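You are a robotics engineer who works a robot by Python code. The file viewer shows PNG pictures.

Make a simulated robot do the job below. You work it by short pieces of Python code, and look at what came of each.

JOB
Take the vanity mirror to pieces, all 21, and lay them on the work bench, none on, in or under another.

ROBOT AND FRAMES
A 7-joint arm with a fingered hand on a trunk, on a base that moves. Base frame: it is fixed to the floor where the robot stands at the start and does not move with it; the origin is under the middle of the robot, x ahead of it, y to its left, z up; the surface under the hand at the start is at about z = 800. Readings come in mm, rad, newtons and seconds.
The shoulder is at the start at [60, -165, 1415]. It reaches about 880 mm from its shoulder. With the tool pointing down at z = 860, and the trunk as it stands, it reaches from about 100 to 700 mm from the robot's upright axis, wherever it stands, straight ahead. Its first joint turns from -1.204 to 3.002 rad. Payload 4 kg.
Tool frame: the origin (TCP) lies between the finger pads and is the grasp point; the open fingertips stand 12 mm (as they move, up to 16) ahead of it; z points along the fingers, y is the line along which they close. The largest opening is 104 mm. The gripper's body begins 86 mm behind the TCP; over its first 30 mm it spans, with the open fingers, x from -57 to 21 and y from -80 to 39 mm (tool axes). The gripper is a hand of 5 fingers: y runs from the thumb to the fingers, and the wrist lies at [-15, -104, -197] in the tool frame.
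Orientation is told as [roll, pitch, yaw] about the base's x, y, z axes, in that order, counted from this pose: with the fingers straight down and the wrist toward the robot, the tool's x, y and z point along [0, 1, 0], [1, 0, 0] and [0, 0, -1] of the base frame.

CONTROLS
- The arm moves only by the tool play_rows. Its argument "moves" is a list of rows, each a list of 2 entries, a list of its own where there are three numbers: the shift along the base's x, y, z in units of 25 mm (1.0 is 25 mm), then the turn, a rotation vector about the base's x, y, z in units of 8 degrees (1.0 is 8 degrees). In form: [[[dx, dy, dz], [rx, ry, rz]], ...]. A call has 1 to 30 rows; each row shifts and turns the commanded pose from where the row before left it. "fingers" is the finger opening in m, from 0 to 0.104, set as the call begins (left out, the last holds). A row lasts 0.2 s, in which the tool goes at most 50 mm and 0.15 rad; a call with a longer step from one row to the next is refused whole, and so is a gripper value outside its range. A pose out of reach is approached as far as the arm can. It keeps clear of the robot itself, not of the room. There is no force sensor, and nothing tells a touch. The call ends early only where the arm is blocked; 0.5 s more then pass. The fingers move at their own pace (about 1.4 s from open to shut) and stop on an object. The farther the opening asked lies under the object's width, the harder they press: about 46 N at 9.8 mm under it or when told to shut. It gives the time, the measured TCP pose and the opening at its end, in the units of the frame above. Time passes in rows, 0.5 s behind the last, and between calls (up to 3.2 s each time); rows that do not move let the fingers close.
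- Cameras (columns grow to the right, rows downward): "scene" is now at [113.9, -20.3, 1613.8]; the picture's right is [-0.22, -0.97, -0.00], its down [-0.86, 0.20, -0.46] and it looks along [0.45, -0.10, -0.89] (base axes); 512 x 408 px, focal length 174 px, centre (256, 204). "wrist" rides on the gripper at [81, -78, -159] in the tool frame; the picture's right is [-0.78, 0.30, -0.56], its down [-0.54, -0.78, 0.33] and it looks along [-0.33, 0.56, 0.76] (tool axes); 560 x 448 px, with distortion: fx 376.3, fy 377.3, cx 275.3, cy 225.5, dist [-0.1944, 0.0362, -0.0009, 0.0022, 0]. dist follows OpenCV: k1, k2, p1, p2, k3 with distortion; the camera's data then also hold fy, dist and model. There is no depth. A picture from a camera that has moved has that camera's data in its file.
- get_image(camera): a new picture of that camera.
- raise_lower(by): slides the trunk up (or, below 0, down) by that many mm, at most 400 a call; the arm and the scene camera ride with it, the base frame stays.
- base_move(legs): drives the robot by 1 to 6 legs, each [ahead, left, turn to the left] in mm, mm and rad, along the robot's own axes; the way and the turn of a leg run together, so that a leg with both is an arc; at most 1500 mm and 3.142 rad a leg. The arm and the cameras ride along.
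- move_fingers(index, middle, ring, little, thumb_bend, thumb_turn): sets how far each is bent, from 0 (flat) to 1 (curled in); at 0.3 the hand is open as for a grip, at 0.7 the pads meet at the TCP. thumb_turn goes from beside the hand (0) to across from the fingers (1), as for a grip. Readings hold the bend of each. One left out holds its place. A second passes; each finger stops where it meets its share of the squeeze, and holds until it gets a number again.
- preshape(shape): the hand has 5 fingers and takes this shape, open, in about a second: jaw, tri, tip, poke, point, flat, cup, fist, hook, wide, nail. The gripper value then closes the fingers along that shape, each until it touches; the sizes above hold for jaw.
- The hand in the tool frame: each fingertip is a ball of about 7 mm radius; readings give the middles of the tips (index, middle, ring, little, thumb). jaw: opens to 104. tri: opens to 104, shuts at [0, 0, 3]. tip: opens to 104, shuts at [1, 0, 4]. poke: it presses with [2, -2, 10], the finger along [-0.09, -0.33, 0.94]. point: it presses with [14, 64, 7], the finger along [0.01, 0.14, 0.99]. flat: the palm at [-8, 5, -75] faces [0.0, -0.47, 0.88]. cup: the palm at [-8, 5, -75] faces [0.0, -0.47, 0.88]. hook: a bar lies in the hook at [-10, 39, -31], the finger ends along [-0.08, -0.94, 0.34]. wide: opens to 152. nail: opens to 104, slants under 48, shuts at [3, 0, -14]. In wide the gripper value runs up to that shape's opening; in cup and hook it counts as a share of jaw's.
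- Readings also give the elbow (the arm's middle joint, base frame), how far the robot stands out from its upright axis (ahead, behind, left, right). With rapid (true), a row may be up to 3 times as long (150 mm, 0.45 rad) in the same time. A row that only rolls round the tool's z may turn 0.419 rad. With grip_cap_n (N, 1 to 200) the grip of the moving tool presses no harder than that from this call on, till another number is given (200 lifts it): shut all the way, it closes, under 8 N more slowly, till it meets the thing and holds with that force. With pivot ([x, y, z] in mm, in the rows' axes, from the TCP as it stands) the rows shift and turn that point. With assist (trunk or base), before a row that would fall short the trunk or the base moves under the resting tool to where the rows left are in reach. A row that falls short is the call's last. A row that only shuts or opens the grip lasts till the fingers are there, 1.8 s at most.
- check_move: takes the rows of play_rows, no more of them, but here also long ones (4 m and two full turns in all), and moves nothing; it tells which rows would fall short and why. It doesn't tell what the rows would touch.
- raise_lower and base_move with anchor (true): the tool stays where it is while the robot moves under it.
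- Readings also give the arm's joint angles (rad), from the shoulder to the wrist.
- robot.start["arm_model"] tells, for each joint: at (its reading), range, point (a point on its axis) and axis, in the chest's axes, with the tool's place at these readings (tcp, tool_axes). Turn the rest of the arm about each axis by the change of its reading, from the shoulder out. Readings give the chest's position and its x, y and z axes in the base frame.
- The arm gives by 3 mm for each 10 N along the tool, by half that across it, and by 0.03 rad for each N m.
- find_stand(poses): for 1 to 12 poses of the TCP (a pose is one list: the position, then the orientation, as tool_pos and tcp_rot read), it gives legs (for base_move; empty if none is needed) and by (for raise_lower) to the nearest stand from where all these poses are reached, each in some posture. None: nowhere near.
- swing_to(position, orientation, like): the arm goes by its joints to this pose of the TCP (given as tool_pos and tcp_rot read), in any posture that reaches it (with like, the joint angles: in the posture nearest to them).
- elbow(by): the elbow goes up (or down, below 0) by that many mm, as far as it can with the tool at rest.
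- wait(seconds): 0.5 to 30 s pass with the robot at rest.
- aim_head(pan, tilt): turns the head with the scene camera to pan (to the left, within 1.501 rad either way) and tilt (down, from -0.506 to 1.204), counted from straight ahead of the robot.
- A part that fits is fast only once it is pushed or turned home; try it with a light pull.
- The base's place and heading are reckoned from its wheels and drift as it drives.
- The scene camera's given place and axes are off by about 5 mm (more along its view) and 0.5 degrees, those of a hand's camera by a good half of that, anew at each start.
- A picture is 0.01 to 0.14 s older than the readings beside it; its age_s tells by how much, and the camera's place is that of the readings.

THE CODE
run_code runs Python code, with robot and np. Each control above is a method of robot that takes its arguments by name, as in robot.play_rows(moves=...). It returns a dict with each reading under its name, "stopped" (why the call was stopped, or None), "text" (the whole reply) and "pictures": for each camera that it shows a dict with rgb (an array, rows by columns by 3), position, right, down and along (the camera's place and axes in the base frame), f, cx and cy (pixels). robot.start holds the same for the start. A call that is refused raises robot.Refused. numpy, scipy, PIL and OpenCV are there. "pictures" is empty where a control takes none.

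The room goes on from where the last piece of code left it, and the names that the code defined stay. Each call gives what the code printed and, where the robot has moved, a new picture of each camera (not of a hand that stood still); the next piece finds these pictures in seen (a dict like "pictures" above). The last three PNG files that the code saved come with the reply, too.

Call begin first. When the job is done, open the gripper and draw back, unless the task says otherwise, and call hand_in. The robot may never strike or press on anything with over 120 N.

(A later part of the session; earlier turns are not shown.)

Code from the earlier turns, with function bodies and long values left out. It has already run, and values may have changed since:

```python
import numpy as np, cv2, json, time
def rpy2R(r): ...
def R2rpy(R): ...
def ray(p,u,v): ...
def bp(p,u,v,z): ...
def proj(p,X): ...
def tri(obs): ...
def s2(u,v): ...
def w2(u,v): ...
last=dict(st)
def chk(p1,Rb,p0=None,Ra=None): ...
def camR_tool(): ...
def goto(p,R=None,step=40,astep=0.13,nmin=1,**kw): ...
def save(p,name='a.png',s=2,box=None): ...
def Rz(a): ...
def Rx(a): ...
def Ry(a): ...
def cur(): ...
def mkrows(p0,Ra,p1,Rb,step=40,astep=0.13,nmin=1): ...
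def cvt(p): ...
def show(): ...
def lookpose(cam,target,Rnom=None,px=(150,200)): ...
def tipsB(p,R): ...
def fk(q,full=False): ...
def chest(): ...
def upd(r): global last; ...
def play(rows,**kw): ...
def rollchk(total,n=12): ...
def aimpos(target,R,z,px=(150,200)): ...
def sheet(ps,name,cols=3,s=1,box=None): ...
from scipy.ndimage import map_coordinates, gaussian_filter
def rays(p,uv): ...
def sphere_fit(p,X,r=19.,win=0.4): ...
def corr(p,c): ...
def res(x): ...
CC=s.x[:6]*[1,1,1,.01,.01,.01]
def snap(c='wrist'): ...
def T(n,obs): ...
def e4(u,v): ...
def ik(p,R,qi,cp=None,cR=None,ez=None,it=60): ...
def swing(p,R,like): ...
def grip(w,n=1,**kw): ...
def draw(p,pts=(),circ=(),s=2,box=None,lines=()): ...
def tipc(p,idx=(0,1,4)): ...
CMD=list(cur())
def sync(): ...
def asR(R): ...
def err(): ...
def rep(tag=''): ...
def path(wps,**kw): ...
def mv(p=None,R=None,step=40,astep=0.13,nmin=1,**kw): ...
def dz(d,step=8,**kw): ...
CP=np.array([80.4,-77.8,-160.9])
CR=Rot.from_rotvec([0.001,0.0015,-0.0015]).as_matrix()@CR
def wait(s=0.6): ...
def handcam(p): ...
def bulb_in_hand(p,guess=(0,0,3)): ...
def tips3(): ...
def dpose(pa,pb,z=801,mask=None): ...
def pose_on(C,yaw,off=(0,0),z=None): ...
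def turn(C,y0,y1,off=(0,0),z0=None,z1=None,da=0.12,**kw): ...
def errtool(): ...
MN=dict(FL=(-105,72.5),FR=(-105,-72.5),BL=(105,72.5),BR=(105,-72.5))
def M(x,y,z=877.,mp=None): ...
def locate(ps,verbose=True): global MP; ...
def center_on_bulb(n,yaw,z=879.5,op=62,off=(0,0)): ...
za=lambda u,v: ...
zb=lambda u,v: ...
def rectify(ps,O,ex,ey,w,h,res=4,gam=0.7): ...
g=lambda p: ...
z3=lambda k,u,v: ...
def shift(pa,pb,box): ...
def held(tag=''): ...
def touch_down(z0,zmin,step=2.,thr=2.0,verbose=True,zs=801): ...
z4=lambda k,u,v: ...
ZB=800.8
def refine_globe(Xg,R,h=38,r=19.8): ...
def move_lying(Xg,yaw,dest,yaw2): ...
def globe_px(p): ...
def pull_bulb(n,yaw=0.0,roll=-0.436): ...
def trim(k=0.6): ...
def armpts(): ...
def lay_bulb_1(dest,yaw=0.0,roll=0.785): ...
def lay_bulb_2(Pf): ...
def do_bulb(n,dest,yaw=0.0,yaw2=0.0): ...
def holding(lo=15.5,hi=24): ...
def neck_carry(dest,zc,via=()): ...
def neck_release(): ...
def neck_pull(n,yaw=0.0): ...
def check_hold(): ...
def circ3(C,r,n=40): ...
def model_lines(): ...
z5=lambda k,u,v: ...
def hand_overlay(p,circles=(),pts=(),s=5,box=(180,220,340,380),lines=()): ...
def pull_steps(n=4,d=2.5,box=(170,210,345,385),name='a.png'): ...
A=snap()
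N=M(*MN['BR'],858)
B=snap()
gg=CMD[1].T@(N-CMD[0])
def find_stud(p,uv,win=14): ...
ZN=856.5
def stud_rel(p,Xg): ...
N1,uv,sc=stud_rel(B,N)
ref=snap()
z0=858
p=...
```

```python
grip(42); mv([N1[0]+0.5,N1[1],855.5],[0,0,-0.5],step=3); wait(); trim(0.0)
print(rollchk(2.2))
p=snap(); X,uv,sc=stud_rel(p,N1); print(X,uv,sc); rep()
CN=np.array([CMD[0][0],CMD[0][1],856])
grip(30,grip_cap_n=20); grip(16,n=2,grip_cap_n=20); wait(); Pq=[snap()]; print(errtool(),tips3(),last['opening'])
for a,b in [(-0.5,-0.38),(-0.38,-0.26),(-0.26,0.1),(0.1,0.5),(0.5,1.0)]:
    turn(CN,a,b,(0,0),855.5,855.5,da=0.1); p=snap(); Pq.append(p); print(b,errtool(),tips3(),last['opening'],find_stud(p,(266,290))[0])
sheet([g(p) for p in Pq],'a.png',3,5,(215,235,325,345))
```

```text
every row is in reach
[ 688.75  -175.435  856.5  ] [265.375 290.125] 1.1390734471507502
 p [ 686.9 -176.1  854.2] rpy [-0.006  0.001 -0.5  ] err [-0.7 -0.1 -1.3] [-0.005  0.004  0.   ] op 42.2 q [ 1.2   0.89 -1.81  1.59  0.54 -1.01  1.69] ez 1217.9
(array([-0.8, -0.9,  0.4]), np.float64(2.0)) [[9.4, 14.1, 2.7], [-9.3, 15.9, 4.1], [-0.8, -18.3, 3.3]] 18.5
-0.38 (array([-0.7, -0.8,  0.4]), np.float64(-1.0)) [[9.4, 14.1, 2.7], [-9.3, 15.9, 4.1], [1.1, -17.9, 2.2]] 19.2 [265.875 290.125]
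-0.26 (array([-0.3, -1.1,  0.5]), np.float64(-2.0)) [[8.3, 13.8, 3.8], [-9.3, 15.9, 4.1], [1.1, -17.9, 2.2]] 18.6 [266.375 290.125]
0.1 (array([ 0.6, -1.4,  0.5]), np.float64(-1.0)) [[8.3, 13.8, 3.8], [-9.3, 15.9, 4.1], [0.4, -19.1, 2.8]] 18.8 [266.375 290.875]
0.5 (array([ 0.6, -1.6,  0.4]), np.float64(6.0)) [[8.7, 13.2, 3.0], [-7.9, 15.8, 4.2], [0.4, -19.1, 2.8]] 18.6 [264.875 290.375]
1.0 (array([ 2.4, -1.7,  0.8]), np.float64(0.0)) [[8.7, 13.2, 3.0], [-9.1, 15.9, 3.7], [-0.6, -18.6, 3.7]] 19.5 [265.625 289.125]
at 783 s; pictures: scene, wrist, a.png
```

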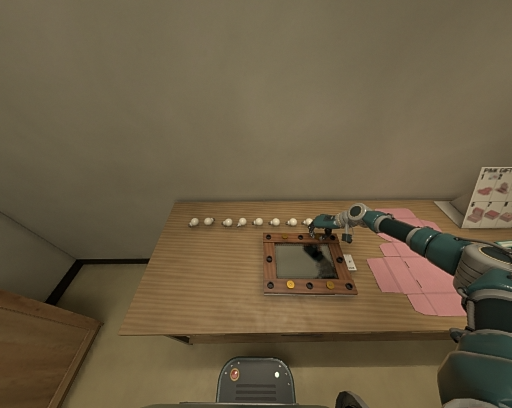

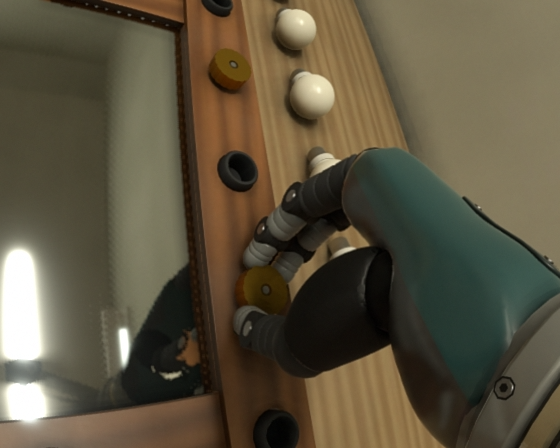

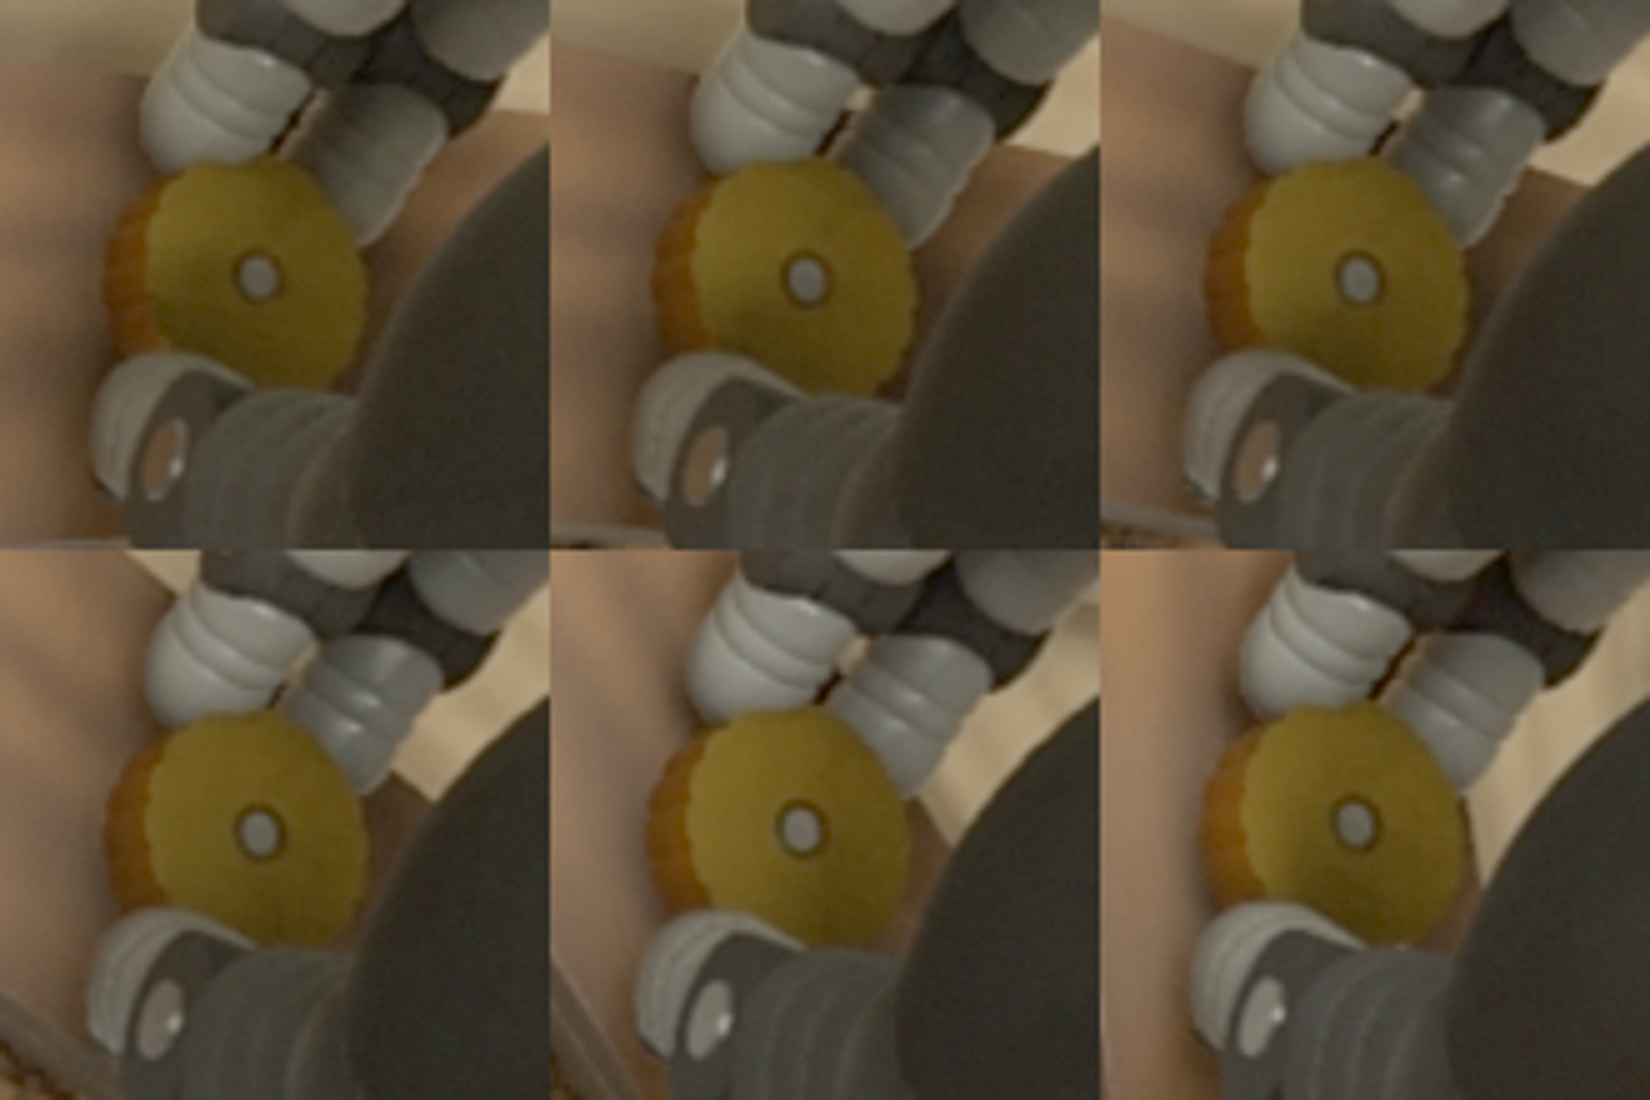

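```python
def knurl(p,uv=None,ztop=-1.5):
    h=handcam(p); uv=find_stud(p,(266,290))[0] if uv is None else uv
    d=ray(h,*uv); c=CP+d*(ztop-CP[2])/d[2]
    th=np.radians(np.arange(-60,45,1.5)); rr=np.arange(11,16,0.1)
    im=p['rgb'].astype(float); ch=gaussian_filter(im[...,1]/(im[...,0]+1),0.5)
    X=c+rr[None,:,None]*np.stack([np.cos(th),np.sin(th),0*th],1)[:,None,:]
    w=proj(h,X.reshape(-1,3)); v=map_coordinates(ch,[w[:,1],w[:,0]],order=1).reshape(len(th),-1)
    s=v.mean(1); s=s-np.polyval(np.polyfit(th,s,3),th)
    return {N:(round(abs((s*np.exp(-1j*N*th)).mean())*1e3,1),round(np.angle((s*np.exp(-1j*N*th)).sum()),1)) for N in (18,20,24)}
for p in Pq: print(knurl(p))
turn(CN,1.0,1.6,(0,0),855.5,855.8,da=0.1); rep()
z0=last['tool_pos'][2]; dz(2.5); print('pull',last['tool_pos'][2]-z0,errtool()); A=snap(); dz(-2.5)
grip(42); B=snap()
sheet([g(A),g(B)],'a.png',2,5,(215,235,325,345))
```

```text
{18: (np.float64(1.7), np.float64(-2.6)), 20: (np.float64(3.1), np.float64(3.0)), 24: (np.float64(2.3), np.float64(-0.4))}
{18: (np.float64(0.9), np.float64(0.3)), 20: (np.float64(5.2), np.float64(2.2)), 24: (np.float64(0.8), np.float64(-0.9))}
{18: (np.float64(2.2), np.float64(0.0)), 20: (np.float64(6.5), np.float64(2.1)), 24: (np.float64(1.8), np.float64(-1.0))}
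{18: (np.float64(1.9), np.float64(2.2)), 20: (np.float64(5.7), np.float64(2.7)), 24: (np.float64(1.6), np.float64(-0.7))}
{18: (np.float64(2.5), np.float64(3.0)), 20: (np.float64(4.8), np.float64(2.4)), 24: (np.float64(1.1), np.float64(-1.6))}
{18: (np.float64(1.7), np.float64(2.8)), 20: (np.float64(3.6), np.float64(2.8)), 24: (np.float64(1.9), np.float64(-1.2))}
 p [ 684.4 -177.4  856. ] rpy [-0.001 -0.003  1.597] err [-3.2 -1.4  0.2] [ 0.003 -0.001 -0.003] op 18.5 q [ 1.14  0.73 -1.57  0.8   2.24 -1.21 -1.81] ez 1187.6
pull 0.2999999999999545 (array([ 3.1, -1.3,  2. ]), np.float64(1.0))
at 788 s; pictures: scene, wrist, a.png
```

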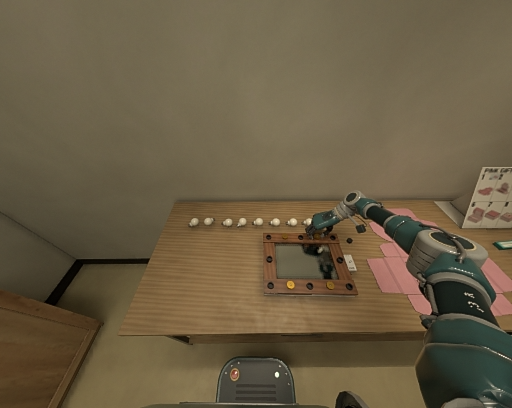

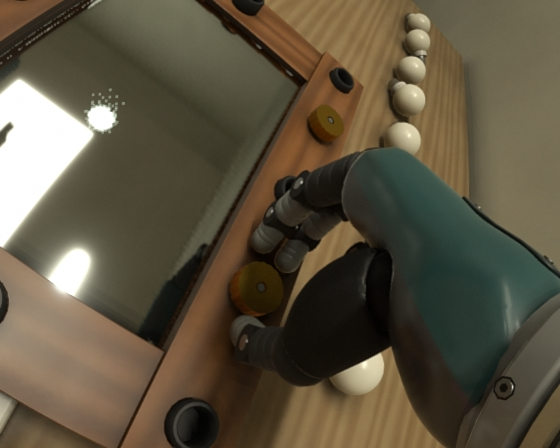

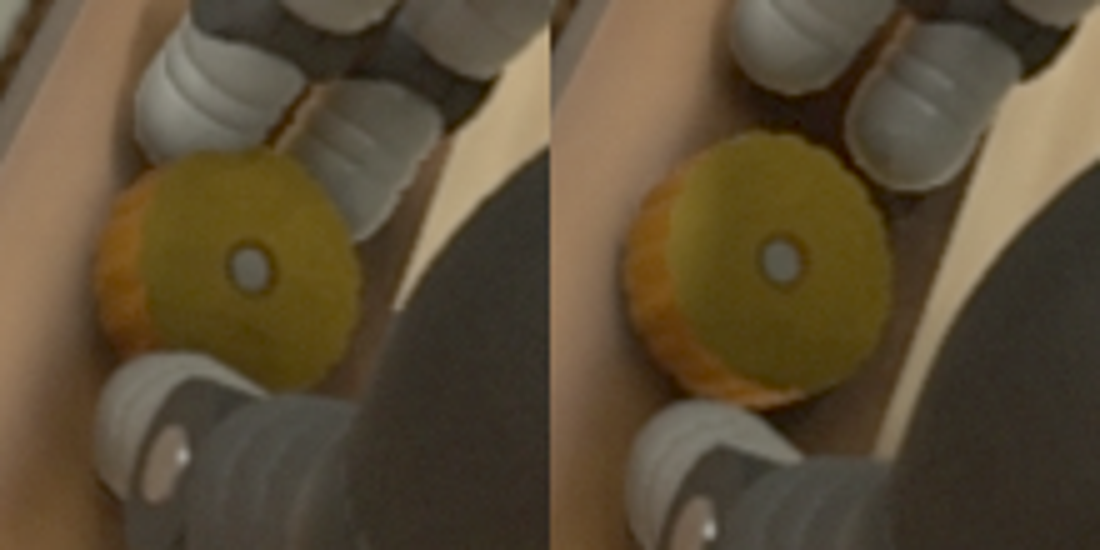

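```python
dC=np.array([-1.8,-0.7,0]); CP=CP+dC; CC[:3]+=CR.T@dC
CN=np.array([687.0,-176.7,856])
def stroke(CN,z,y0=-0.6,y1=1.6,rise=0.3,test=2.5):
    mv([CN[0],CN[1],z+1.5],[0,0,y0],astep=0.15); mv([CN[0],CN[1],z],step=3)
    A=snap()
    grip(16,n=2,grip_cap_n=18); e0=errtool()[0]
    turn(CN,y0,y1,(0,0),z,z+rise,da=0.14)
    assert not last['bad']
    e1=errtool()[0]; op=last['opening']
    z0=last['tool_pos'][2]; dz(test); d=last['tool_pos'][2]-z0; B=snap()
    print('e0',e0,'e1',e1,'op',op,'pull',round(d,1),'stud',find_stud(A,(266,290))[0],find_stud(B,(266,290))[0],'ez',last['elbow'][2])
    return d,A,B
Pq=[]; zc=855.8
for k in range(3):
    d,A,B=stroke(CN,zc); Pq+=[A,B]
    if d>1.6: print('free?'); break
    dz(-2.5); grip(42); zc+=0.2
sheet([g(p) for p in Pq],'a.png',4,4,(215,235,325,345))
```

```text
e0 [-0.7 -2.1  0.7] e1 [ 1.  -2.5  0.3] op 19.7 pull 0.5 stud [265.375 287.875] [263.625 286.375] ez 1187.7
e0 [-0.5  0.4  1.4] e1 [ 2.  -0.7 -0. ] op 19.9 pull 0.2 stud [265.625 289.375] [265.375 286.625] ez 1183.1
e0 [-0.9 -0.   0.2] e1 [-0.9  1.4  0.6] op 13.8 pull 1.4 stud [264.375 288.875] [257.625 282.375] ez 1187.5
at 825 s; pictures: scene, wrist, a.png
```

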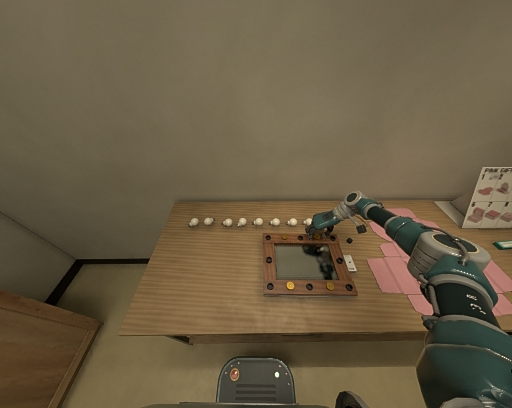

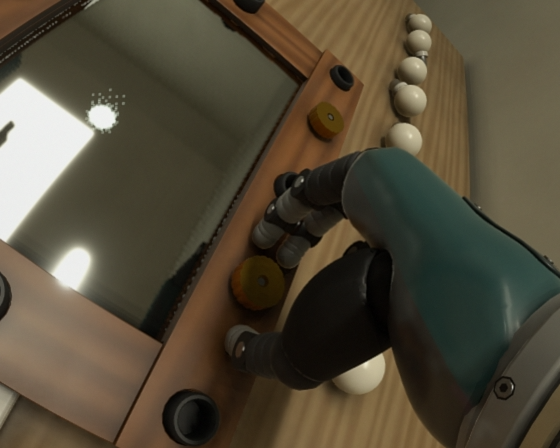

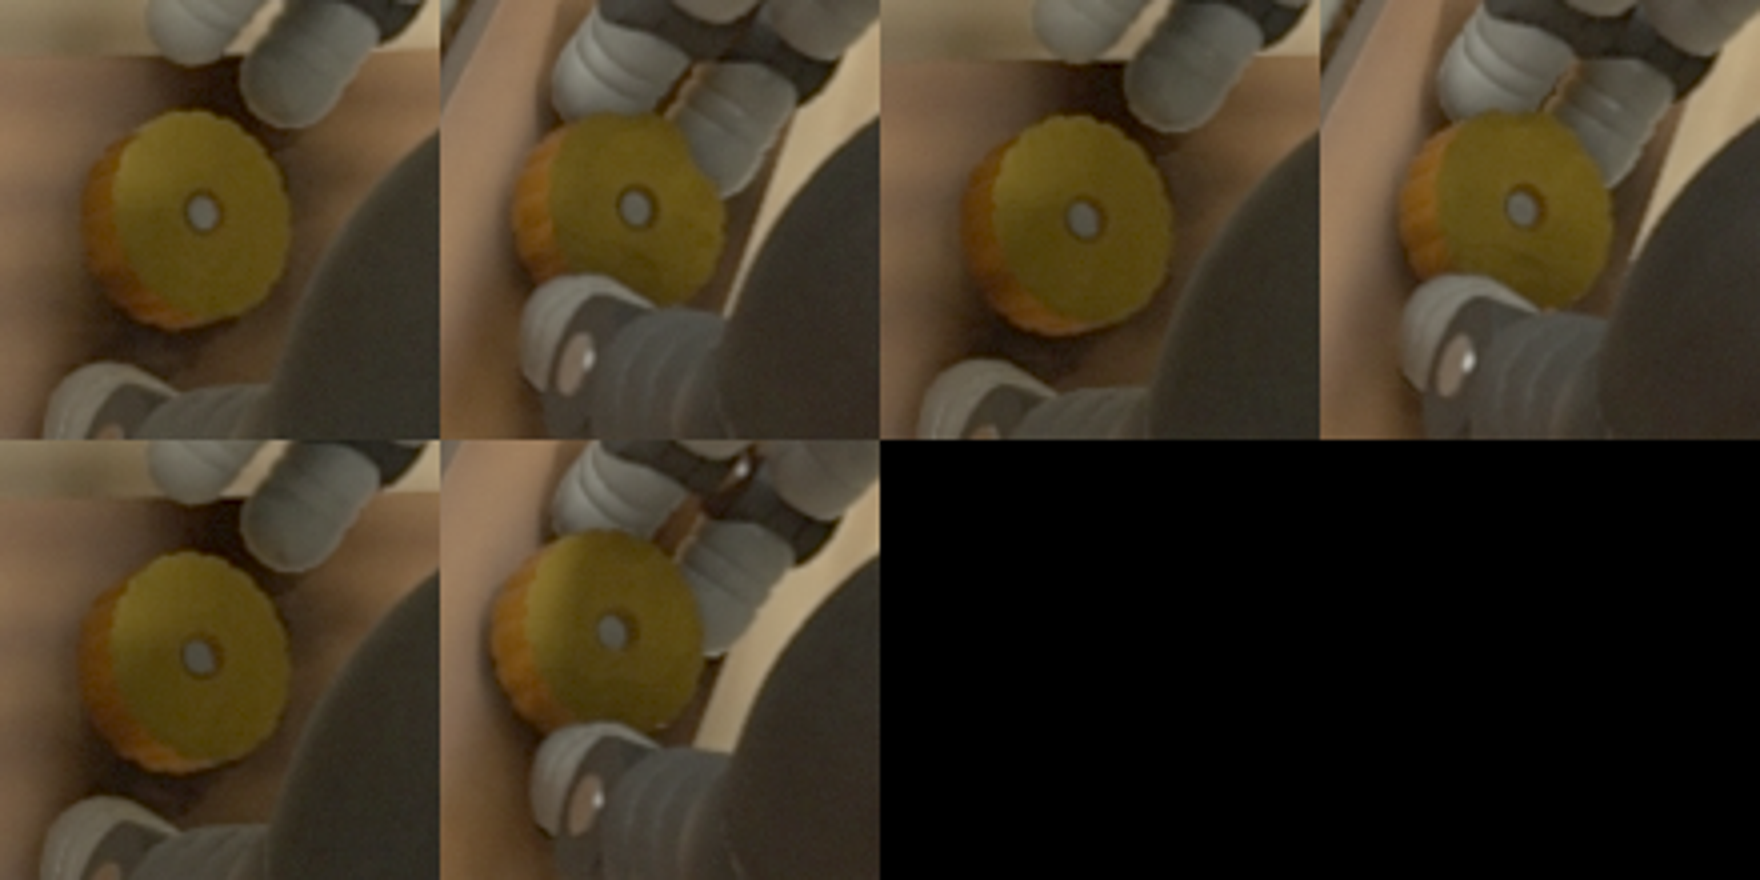

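```python
def stroke(z,y0=-0.6,y1=1.6,rise=0.3,test=2.5,cap=10,ask=18):
    global CN
    mv([CN[0],CN[1],z+1.5],[0,0,y0],astep=0.15); wait(0.5)
    A=snap(); X,uv,sc=stud_rel(A,[CN[0],CN[1],ZN]); dd=X[:2]-CN[:2]
    assert np.linalg.norm(dd)<6,(dd,uv,sc)
    CN=np.array([X[0],X[1],ZN]); mv([CN[0],CN[1],z],step=3)
    grip(ask,n=2,grip_cap_n=cap); e0=errtool()[0]
    turn(CN,y0,y1,(0,0),z,z+rise,da=0.14)
    assert not last['bad']
    e1=errtool()[0]; op=last['opening']
    z0=last['tool_pos'][2]; dz(test); d=last['tool_pos'][2]-z0; B=snap()
    print('dC',dd.round(1),'e0',e0,'e1',e1,'op',op,'pull',round(d,1),'stud',uv,find_stud(B,(264,288))[0],'ez',last['elbow'][2])
    return d,A,B
Pq=[]
for k in range(4):
    d,A,B=stroke(zc); Pq+=[A,B]
    if d>1.6: print('free?'); break
    dz(-2.5); grip(42); zc+=0.3
sheet([g(p) for p in Pq],'a.png',4,4,(215,235,325,345))
```

```text
dC [-1.5  0. ] e0 [-1.4 -3.2  0.9] e1 [ 2.2 -0.5  2.9] op 21.7 pull 0.5 stud [262.125 293.125] [264.375 284.625] ez 1184.9
dC [-0.3 -0.3] e0 [-3.4 -1.8  2. ] e1 [ 2.5 -0.2  2.6] op 22.2 pull 0.1 stud [261.875 290.875] [265.125 284.125] ez 1185.4
Traceback (most recent call last):
  File "code94", line 17, in <module>
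    d,A,B=stroke(zc); Pq+=[A,B]
          ~~~~~~^^^^
  File "code94", line 6, in stroke
    assert np.linalg.norm(dd)<6,(dd,uv,sc)
           ^^^^^^^^^^^^^^^^^^^^
AssertionError: (array([  7.059, -10.963]), array([275.375, 275.625]), np.float64(0.275777173106491))
at 852 s; pictures: scene, wrist
```

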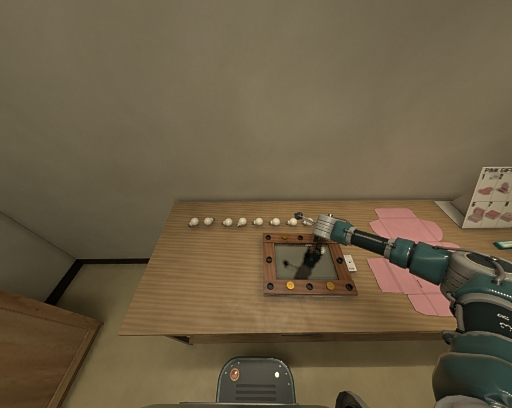

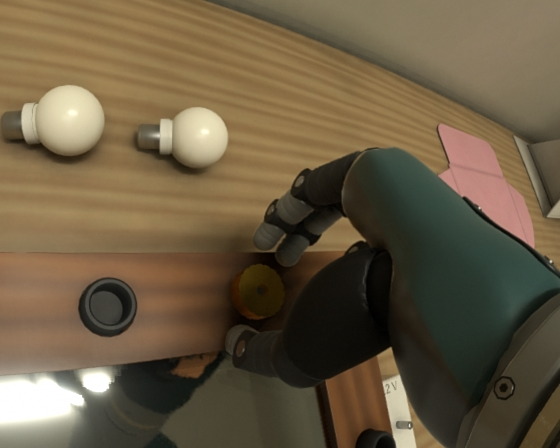

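```python
A=snap(); rep(); sheet([g(p) for p in Pq+[A]],'a.png',3,5,(215,235,325,345))
```

```text
p [ 683.9 -178.2  855.7] rpy [-0.003 -0.004 -0.594] err [-1.4 -1.3 -2.8] [-0.005 -0.002  0.006] op 42.5 q [ 1.04  0.9  -1.57  1.61  0.5  -1.14  1.66] ez 1183.1
at 852 s; pictures: a.png
```

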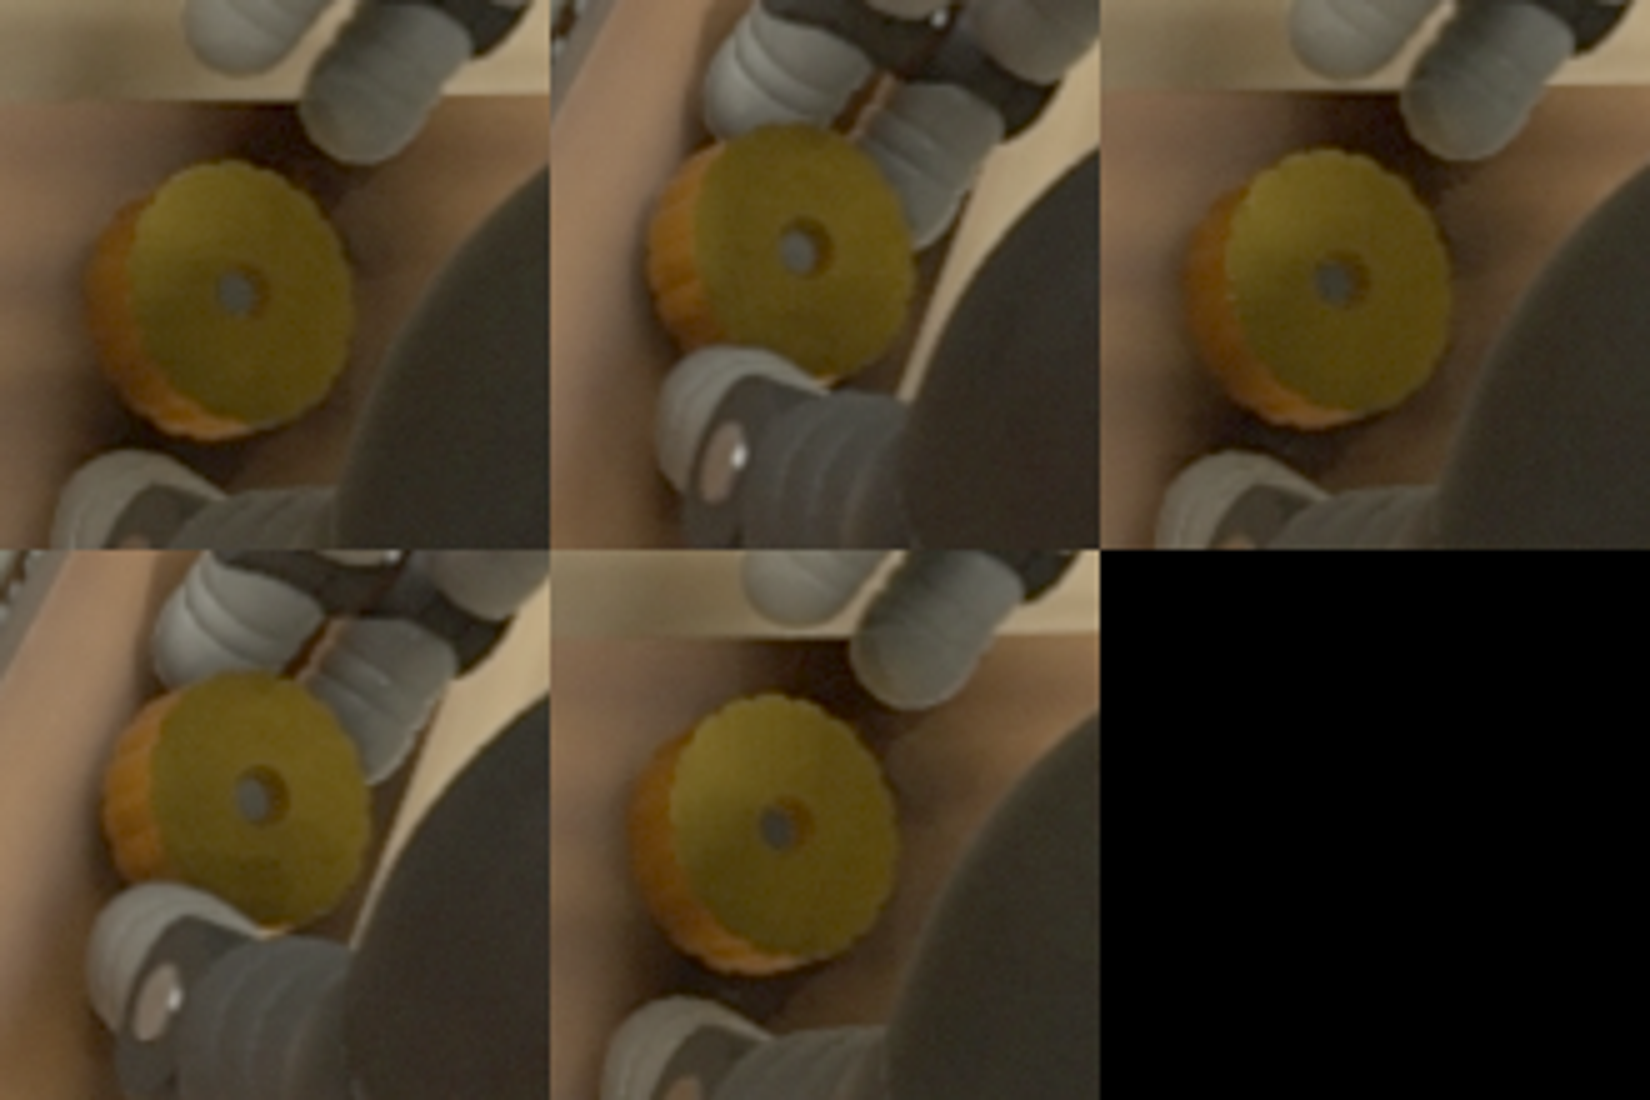

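```python
def circle_fit(cam,C,r,win=4.,arc=(0,2*np.pi),n=60,fixr=True):
    # circle in the cam frame's z=const plane
    im=np.log(gaussian_filter(cam['rgb'].astype(float),(0.7,0.7,0))+12); C=np.array(C,float).copy()
    th=np.linspace(*arc,n); U=np.stack([np.cos(th),np.sin(th),0*th],1)
    def score(c):
        a=proj(cam,c+(r-0.9)*U); b=proj(cam,c+(r+0.9)*U)
        f=lambda w:np.stack([map_coordinates(im[...,k],[w[:,1],w[:,0]],order=1) for k in range(3)],1)
        d=f(a)-f(b); d=np.c_[d[:,1],2*(d[:,1]-d[:,0]),d[:,1]-d[:,2]]
        return np.minimum(np.linalg.norm(d,axis=1),0.45).mean()
    best=None
    for stp,w in [(1.0,win),(0.25,1.0)]:
        gs=np.arange(-w,w+1e-6,stp); S=[(score(C+[a,b,0]),a,b) for a in gs for b in gs]
        s,a,b=max(S); C=C+[a,b,0]
    return C,s
def nut_rel(p,Xg,win=5):
    gg=CMD[1].T@(np.array(Xg)-CMD[0]); c,s=circle_fit(handcam(p),gg,13.8,win)
    return CMD[0]+CMD[1]@c,c,s
X,c,s=nut_rel(A,[CN[0],CN[1],ZN+2.3]); print(X,c,s,CN)
save(hand_overlay(A,[(c,13.8)],[c],s=5),'a.png',1)
```

```text
[ 685.668 -176.328  858.8  ] [ 0.75  0.   -0.3 ] 0.44184010721292766 [ 685.245 -176.947  856.5  ]
at 852 s; pictures: a.png
```

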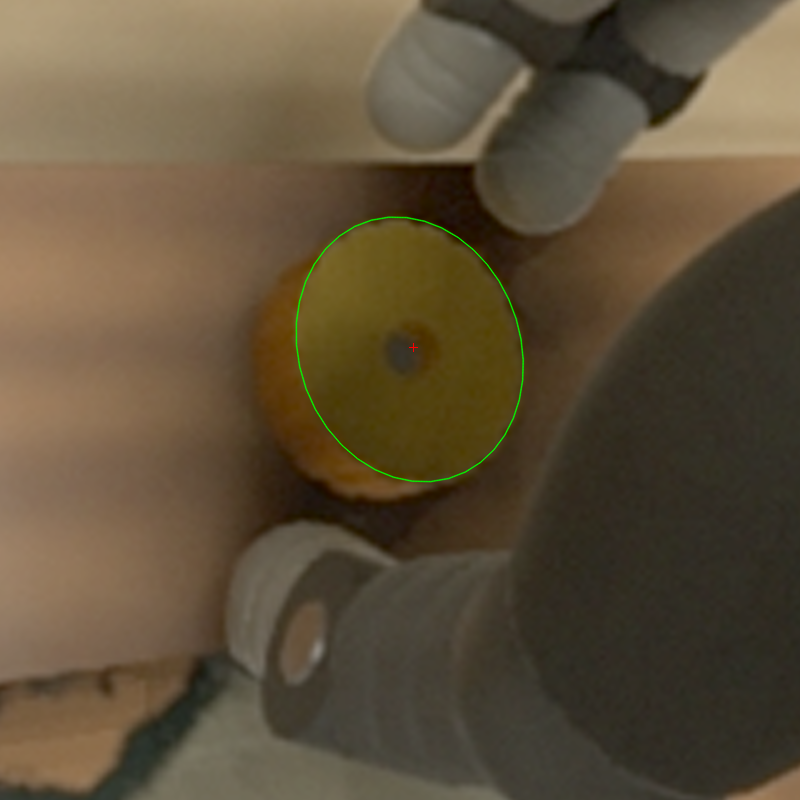

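```python
def stroke(rise,y0=-0.8,y1=1.6,test=2.5,cap=10,ask=18,zg=-0.8):
    global CN
    z=ZN+rise+zg
    mv([CN[0],CN[1],z+2],[0,0,y0],astep=0.15); wait(0.5)
    e=err()[0]; CMD[0][2]+=0.35*e[2]
    A=snap(); X,c,sc=nut_rel(A,[CN[0],CN[1],ZN+rise]); dd=X[:2]-CN[:2]
    assert np.linalg.norm(dd)<5 and sc>0.3,(dd,sc)
    CN=np.array([X[0],X[1],ZN]); mv([CN[0],CN[1],z],step=3)
    grip(ask,n=2,grip_cap_n=cap); e0=errtool()[0]
    turn(CN,y0,y1,(0,0),z,z+0.4,da=0.14)
    assert not last['bad']
    e1=errtool()[0]; op=last['opening']
    z0=last['tool_pos'][2]; dz(test); d=last['tool_pos'][2]-z0; B=snap()
    print('rise',round(rise,1),'dC',dd.round(1),'e0',e0,'e1',e1,'op',op,'pull',round(d,1),'ez',last['elbow'][2])
    return d,A,B
def unscrew(n,**kw):
    global rise
    Pq=[]; free=False
    for k in range(n):
        d,A,B=stroke(rise,**kw); Pq+=[A]; rise+=0.4
        if d>1.3:
            z0=last['tool_pos'][2]; dz(2); d2=last['tool_pos'][2]-z0; print('  more',round(d2,1),errtool(),last['opening'])
            if errtool()[0][2]<2.5 and d2>1.2: free=True; Pq+=[B,snap()]; break
            dz(-2)
        dz(-2.5); grip(42)
    sheet([g(p) for p in Pq[-8:]],'a.png',4,4,(215,235,325,345))
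    return free
rise=2.3
print(unscrew(5))
```

```text
rise 2.3 dC [-0.9  0.5] e0 [-0.4 -1.5  2.2] e1 [0.1 0.5 1.1] op 21.2 pull 0.4 ez 1188.3
rise 2.7 dC [1.1 0.3] e0 [-0.2 -2.   2.3] e1 [ 1.3 -1.   1.5] op 22.5 pull 0.5 ez 1185.4
rise 3.1 dC [-1.3 -1.2] e0 [-0.8 -1.   1.4] e1 [ 0.3 -0.1  1.5] op 21.3 pull 0.9 ez 1189.0
rise 3.5 dC [0.4 0.3] e0 [-1.4 -1.8  2.7] e1 [0.6 0.2 2.1] op 23.5 pull 0.3 ez 1189.1
rise 3.9 dC [ 0.3 -0.4] e0 [-1.3 -3.2  2.2] e1 [ 0.6  0.6 -0. ] op 23.3 pull -0.8 ez 1185.4
False
at 919 s; pictures: scene, wrist, a.png
```

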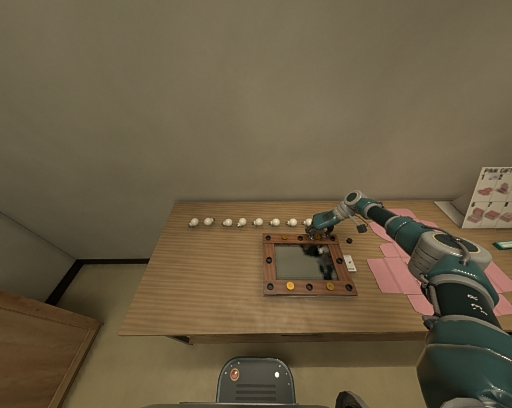

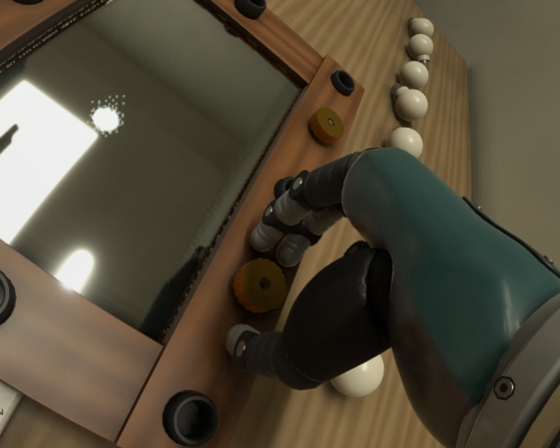

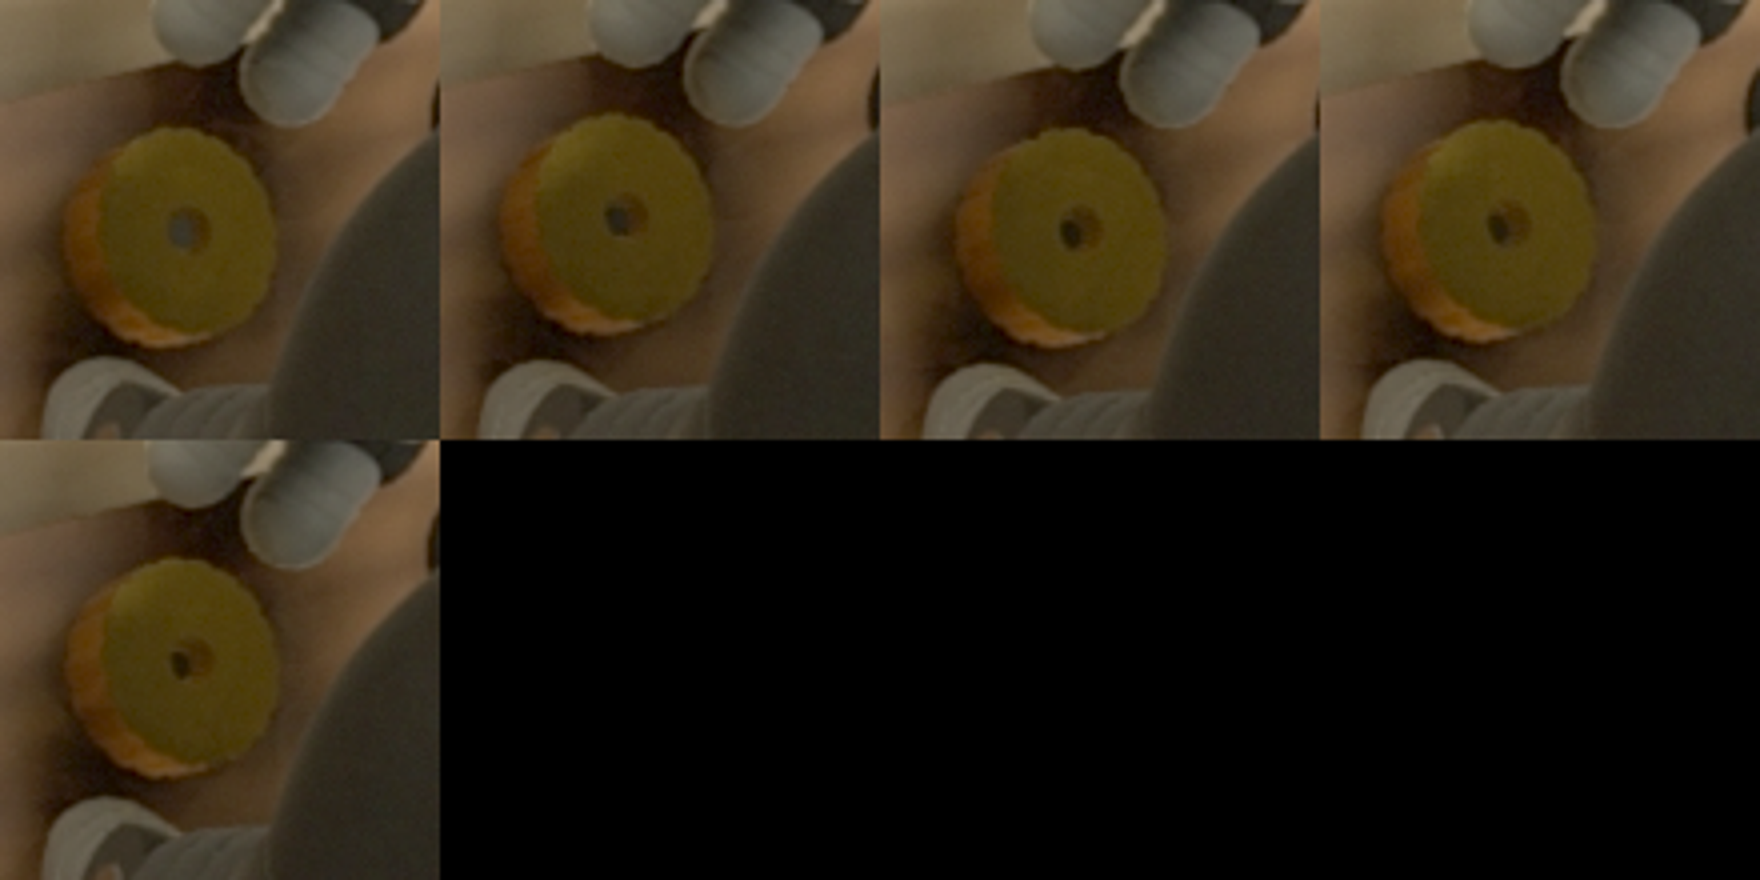

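```python
t0=time.time(); print(unscrew(8)); print(time.time()-t0)
```

```text
rise 4.3 dC [1.1 1. ] e0 [-0.2 -2.2  1.4] e1 [3.  0.3 1.6] op 22.8 pull 0.9 ez 1189.3
rise 4.7 dC [-0.4 -0.3] e0 [-0.3 -1.   0.1] e1 [0.7 0.4 0.2] op 19.4 pull -0.6 ez 1192.4
rise 5.1 dC [ 0.2 -0.2] e0 [-1.  -3.   0.9] e1 [ 3.   0.2 -0.1] op 23.6 pull -0.2 ez 1188.8
rise 5.5 dC [-0.3  2.1] e0 [-1.9 -0.3 -0.2] e1 [ 2.8 -1.3  1.1] op 19.6 pull -0.1 ez 1190.7
rise 5.9 dC [ 0.7 -0.7] e0 [-1.3 -2.4  1.1] e1 [ 1.8 -2.2  0.6] op 21.9 pull -0.6 ez 1187.8
rise 6.3 dC [-0.7  0.4] e0 [-1.1 -2.3  1.6] e1 [ 1.9 -1.9  1.6] op 23.2 pull 0.3 ez 1193.8
rise 6.7 dC [0.2 0.5] e0 [-2.1 -0.8  1.2] e1 [ 1.7 -1.3  0.8] op 20.3 pull 0.4 ez 1192.0
rise 7.1 dC [-0.2  0.2] e0 [-0.1 -1.6 -0.1] e1 [ 2.2 -0.5  2.2] op 22.6 pull 1.2 ez 1195.2
False
157.14703273773193
at 1026 s; pictures: scene, wrist, a.png
```

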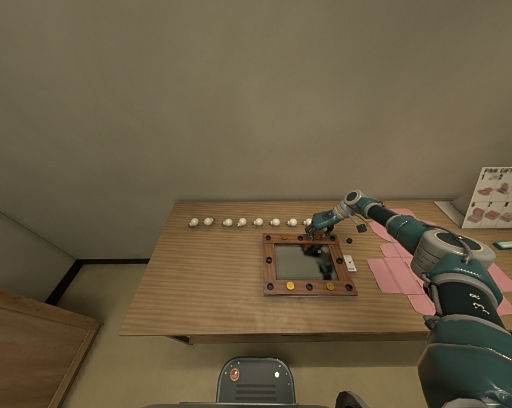

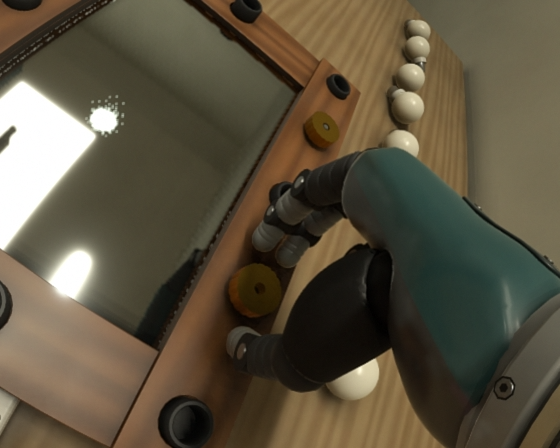

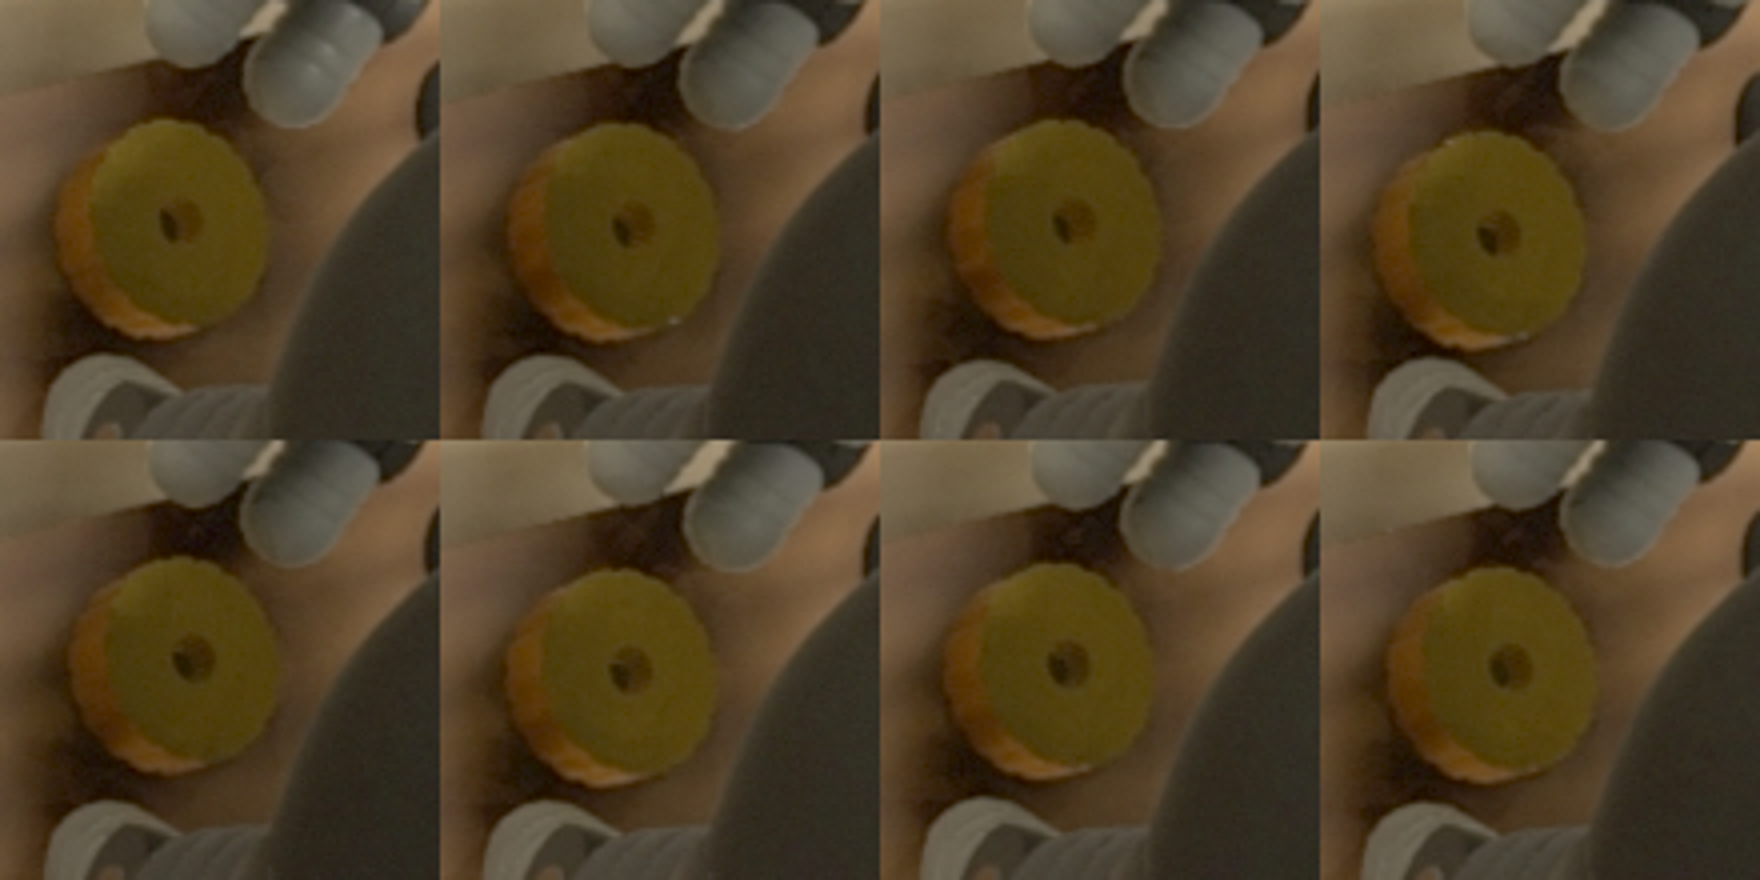

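```python
rise=4.4
mv([CN[0],CN[1],ZN+rise+2],[0,0,0.0],astep=0.15); wait(); rep()
A=snap(); X,c,sc=nut_rel(A,[CN[0],CN[1],ZN+rise]); print(X,CN,sc)
mv([X[0],X[1],ZN+rise-2.5],step=3); wait(); print(errtool())
grip(17,n=2,grip_cap_n=18); wait(); print(errtool(),tips3(),last['opening'])
pull_steps(3,2.2,box=(190,215,345,365))
```

```text
p [ 685.  -174.5  862.1] rpy [-0.003 -0.005  0.008] err [-0.5 -0.2 -0.8] [-0.003 -0.005  0.008] op 43.8 q [ 1.19  1.01 -1.78  1.6   0.63 -0.63  1.15] ez 1224.5
[ 684.71  -174.299  860.9  ] [ 685.46  -174.299  856.5  ] 0.42663232958593217
(array([-0.5, -1.1,  1.1]), np.float64(12.0))
(array([-0.8, -1.5,  1.3]), np.float64(12.0)) [[9.4, 15.5, 3.1], [-10.1, 15.1, 4.0], [1.4, -17.2, 2.2]] 20.6
0 2.3 (array([-1.3, -0.6,  1.2]), np.float64(8.0)) [[9.4, 15.5, 3.1], [-10.1, 15.1, 4.0], [0.6, -18.4, 1.5]] 20.4
1 5.4 (array([ 0.1, -0.5,  0.3]), np.float64(10.0)) [[8.1, 14.3, 3.2], [-8.5, 15.4, 4.0], [-1.0, -18.3, 2.2]] 19.5
2 7.1 (array([ 0.3, -1.7,  0.8]), np.float64(9.0)) [[8.1, 14.3, 3.2], [-8.5, 17.3, 3.9], [-1.0, -18.3, 2.2]] 20.9
at 1034 s; pictures: scene, wrist, a.png
```

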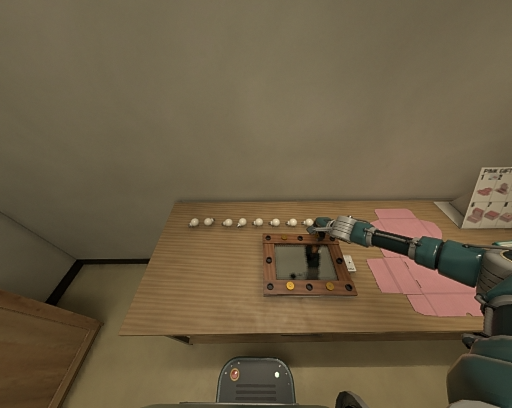

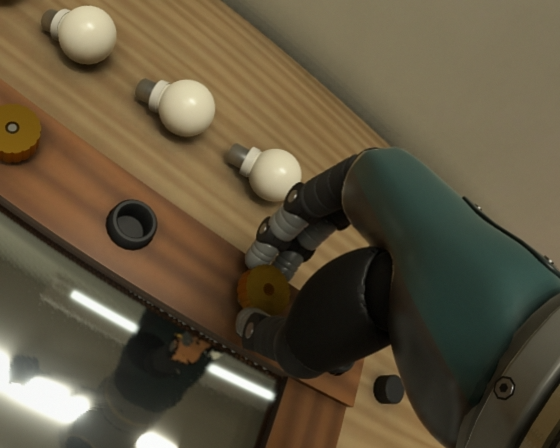

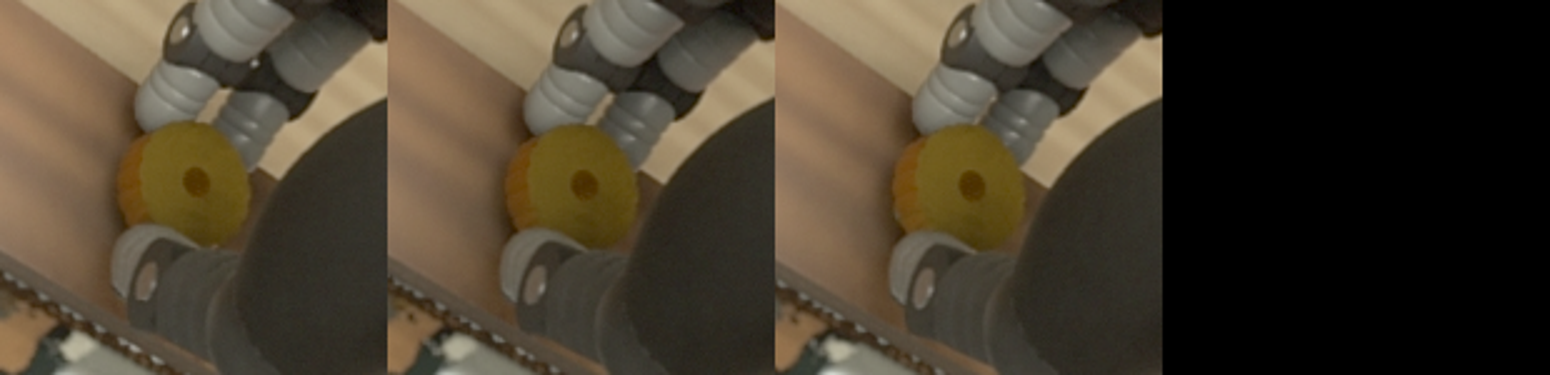

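```python
def carry_nut(dest,yaw=0.0,via=(),zt=11.0):
    dz(4,step=3,grip_cap_n=8); Pq=[snap()]; print(tips3(),last['opening'])
    mv([CMD[0][0],CMD[0][1],884],step=4); Pq.append(snap()); print(tips3(),last['opening'])
    path([([v[0],v[1],884],None,dict(step=15)) for v in via]+[([dest[0],dest[1],884],[0,0,yaw],dict(step=15,astep=0.07))])
    mv([dest[0],dest[1],ZB+24],step=10); wait(); trim(); Pq.append(snap()); print(tips3(),last['opening']); rep()
    mv([dest[0],dest[1],ZB+zt],step=3); wait(); rep(); Pq.append(snap())
    grip(30); grip(44); dz(70,step=14); wait(); Pq.append(snap())
    sheet([g(p) for p in Pq],'b.png',5,2,(165,200,345,390))
print(chk([800,-275,812],rpy2R([0,0,-0.2]))['text'].split('\n')[0])
carry_nut((800,-275),-0.2,via=[(720,-260)])
```

```text
every row is in reach
[[8.1, 14.3, 3.2], [-8.5, 17.3, 3.9], [-1.0, -19.2, 1.4]] 21.3
[[8.2, 15.9, 4.1], [-9.0, 17.4, 3.8], [-0.5, -18.8, 3.7]] 20.4
[[8.2, 15.9, 4.1], [-9.0, 17.4, 3.8], [-0.5, -18.8, 3.7]] 20.4
 p [ 799.9 -276.   822.4] rpy [ 0.002 -0.003 -0.193] err [-0.  -0.4 -1. ] [ 0.001 -0.002  0.004] op 20.4 q [ 1.17  0.69 -1.81  0.78  1.29 -0.4   0.61] ez 1192.9
 p [ 800.7 -275.7  812.7] rpy [ 0.002 -0.003 -0.193] err [ 0.7 -0.7  0.9] [ 0.001 -0.002  0.004] op 20.4 q [ 1.14  0.67 -1.8   0.73  1.32 -0.39  0.56] ez 1183.1
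at 1048 s; pictures: scene, wrist, b.png
```

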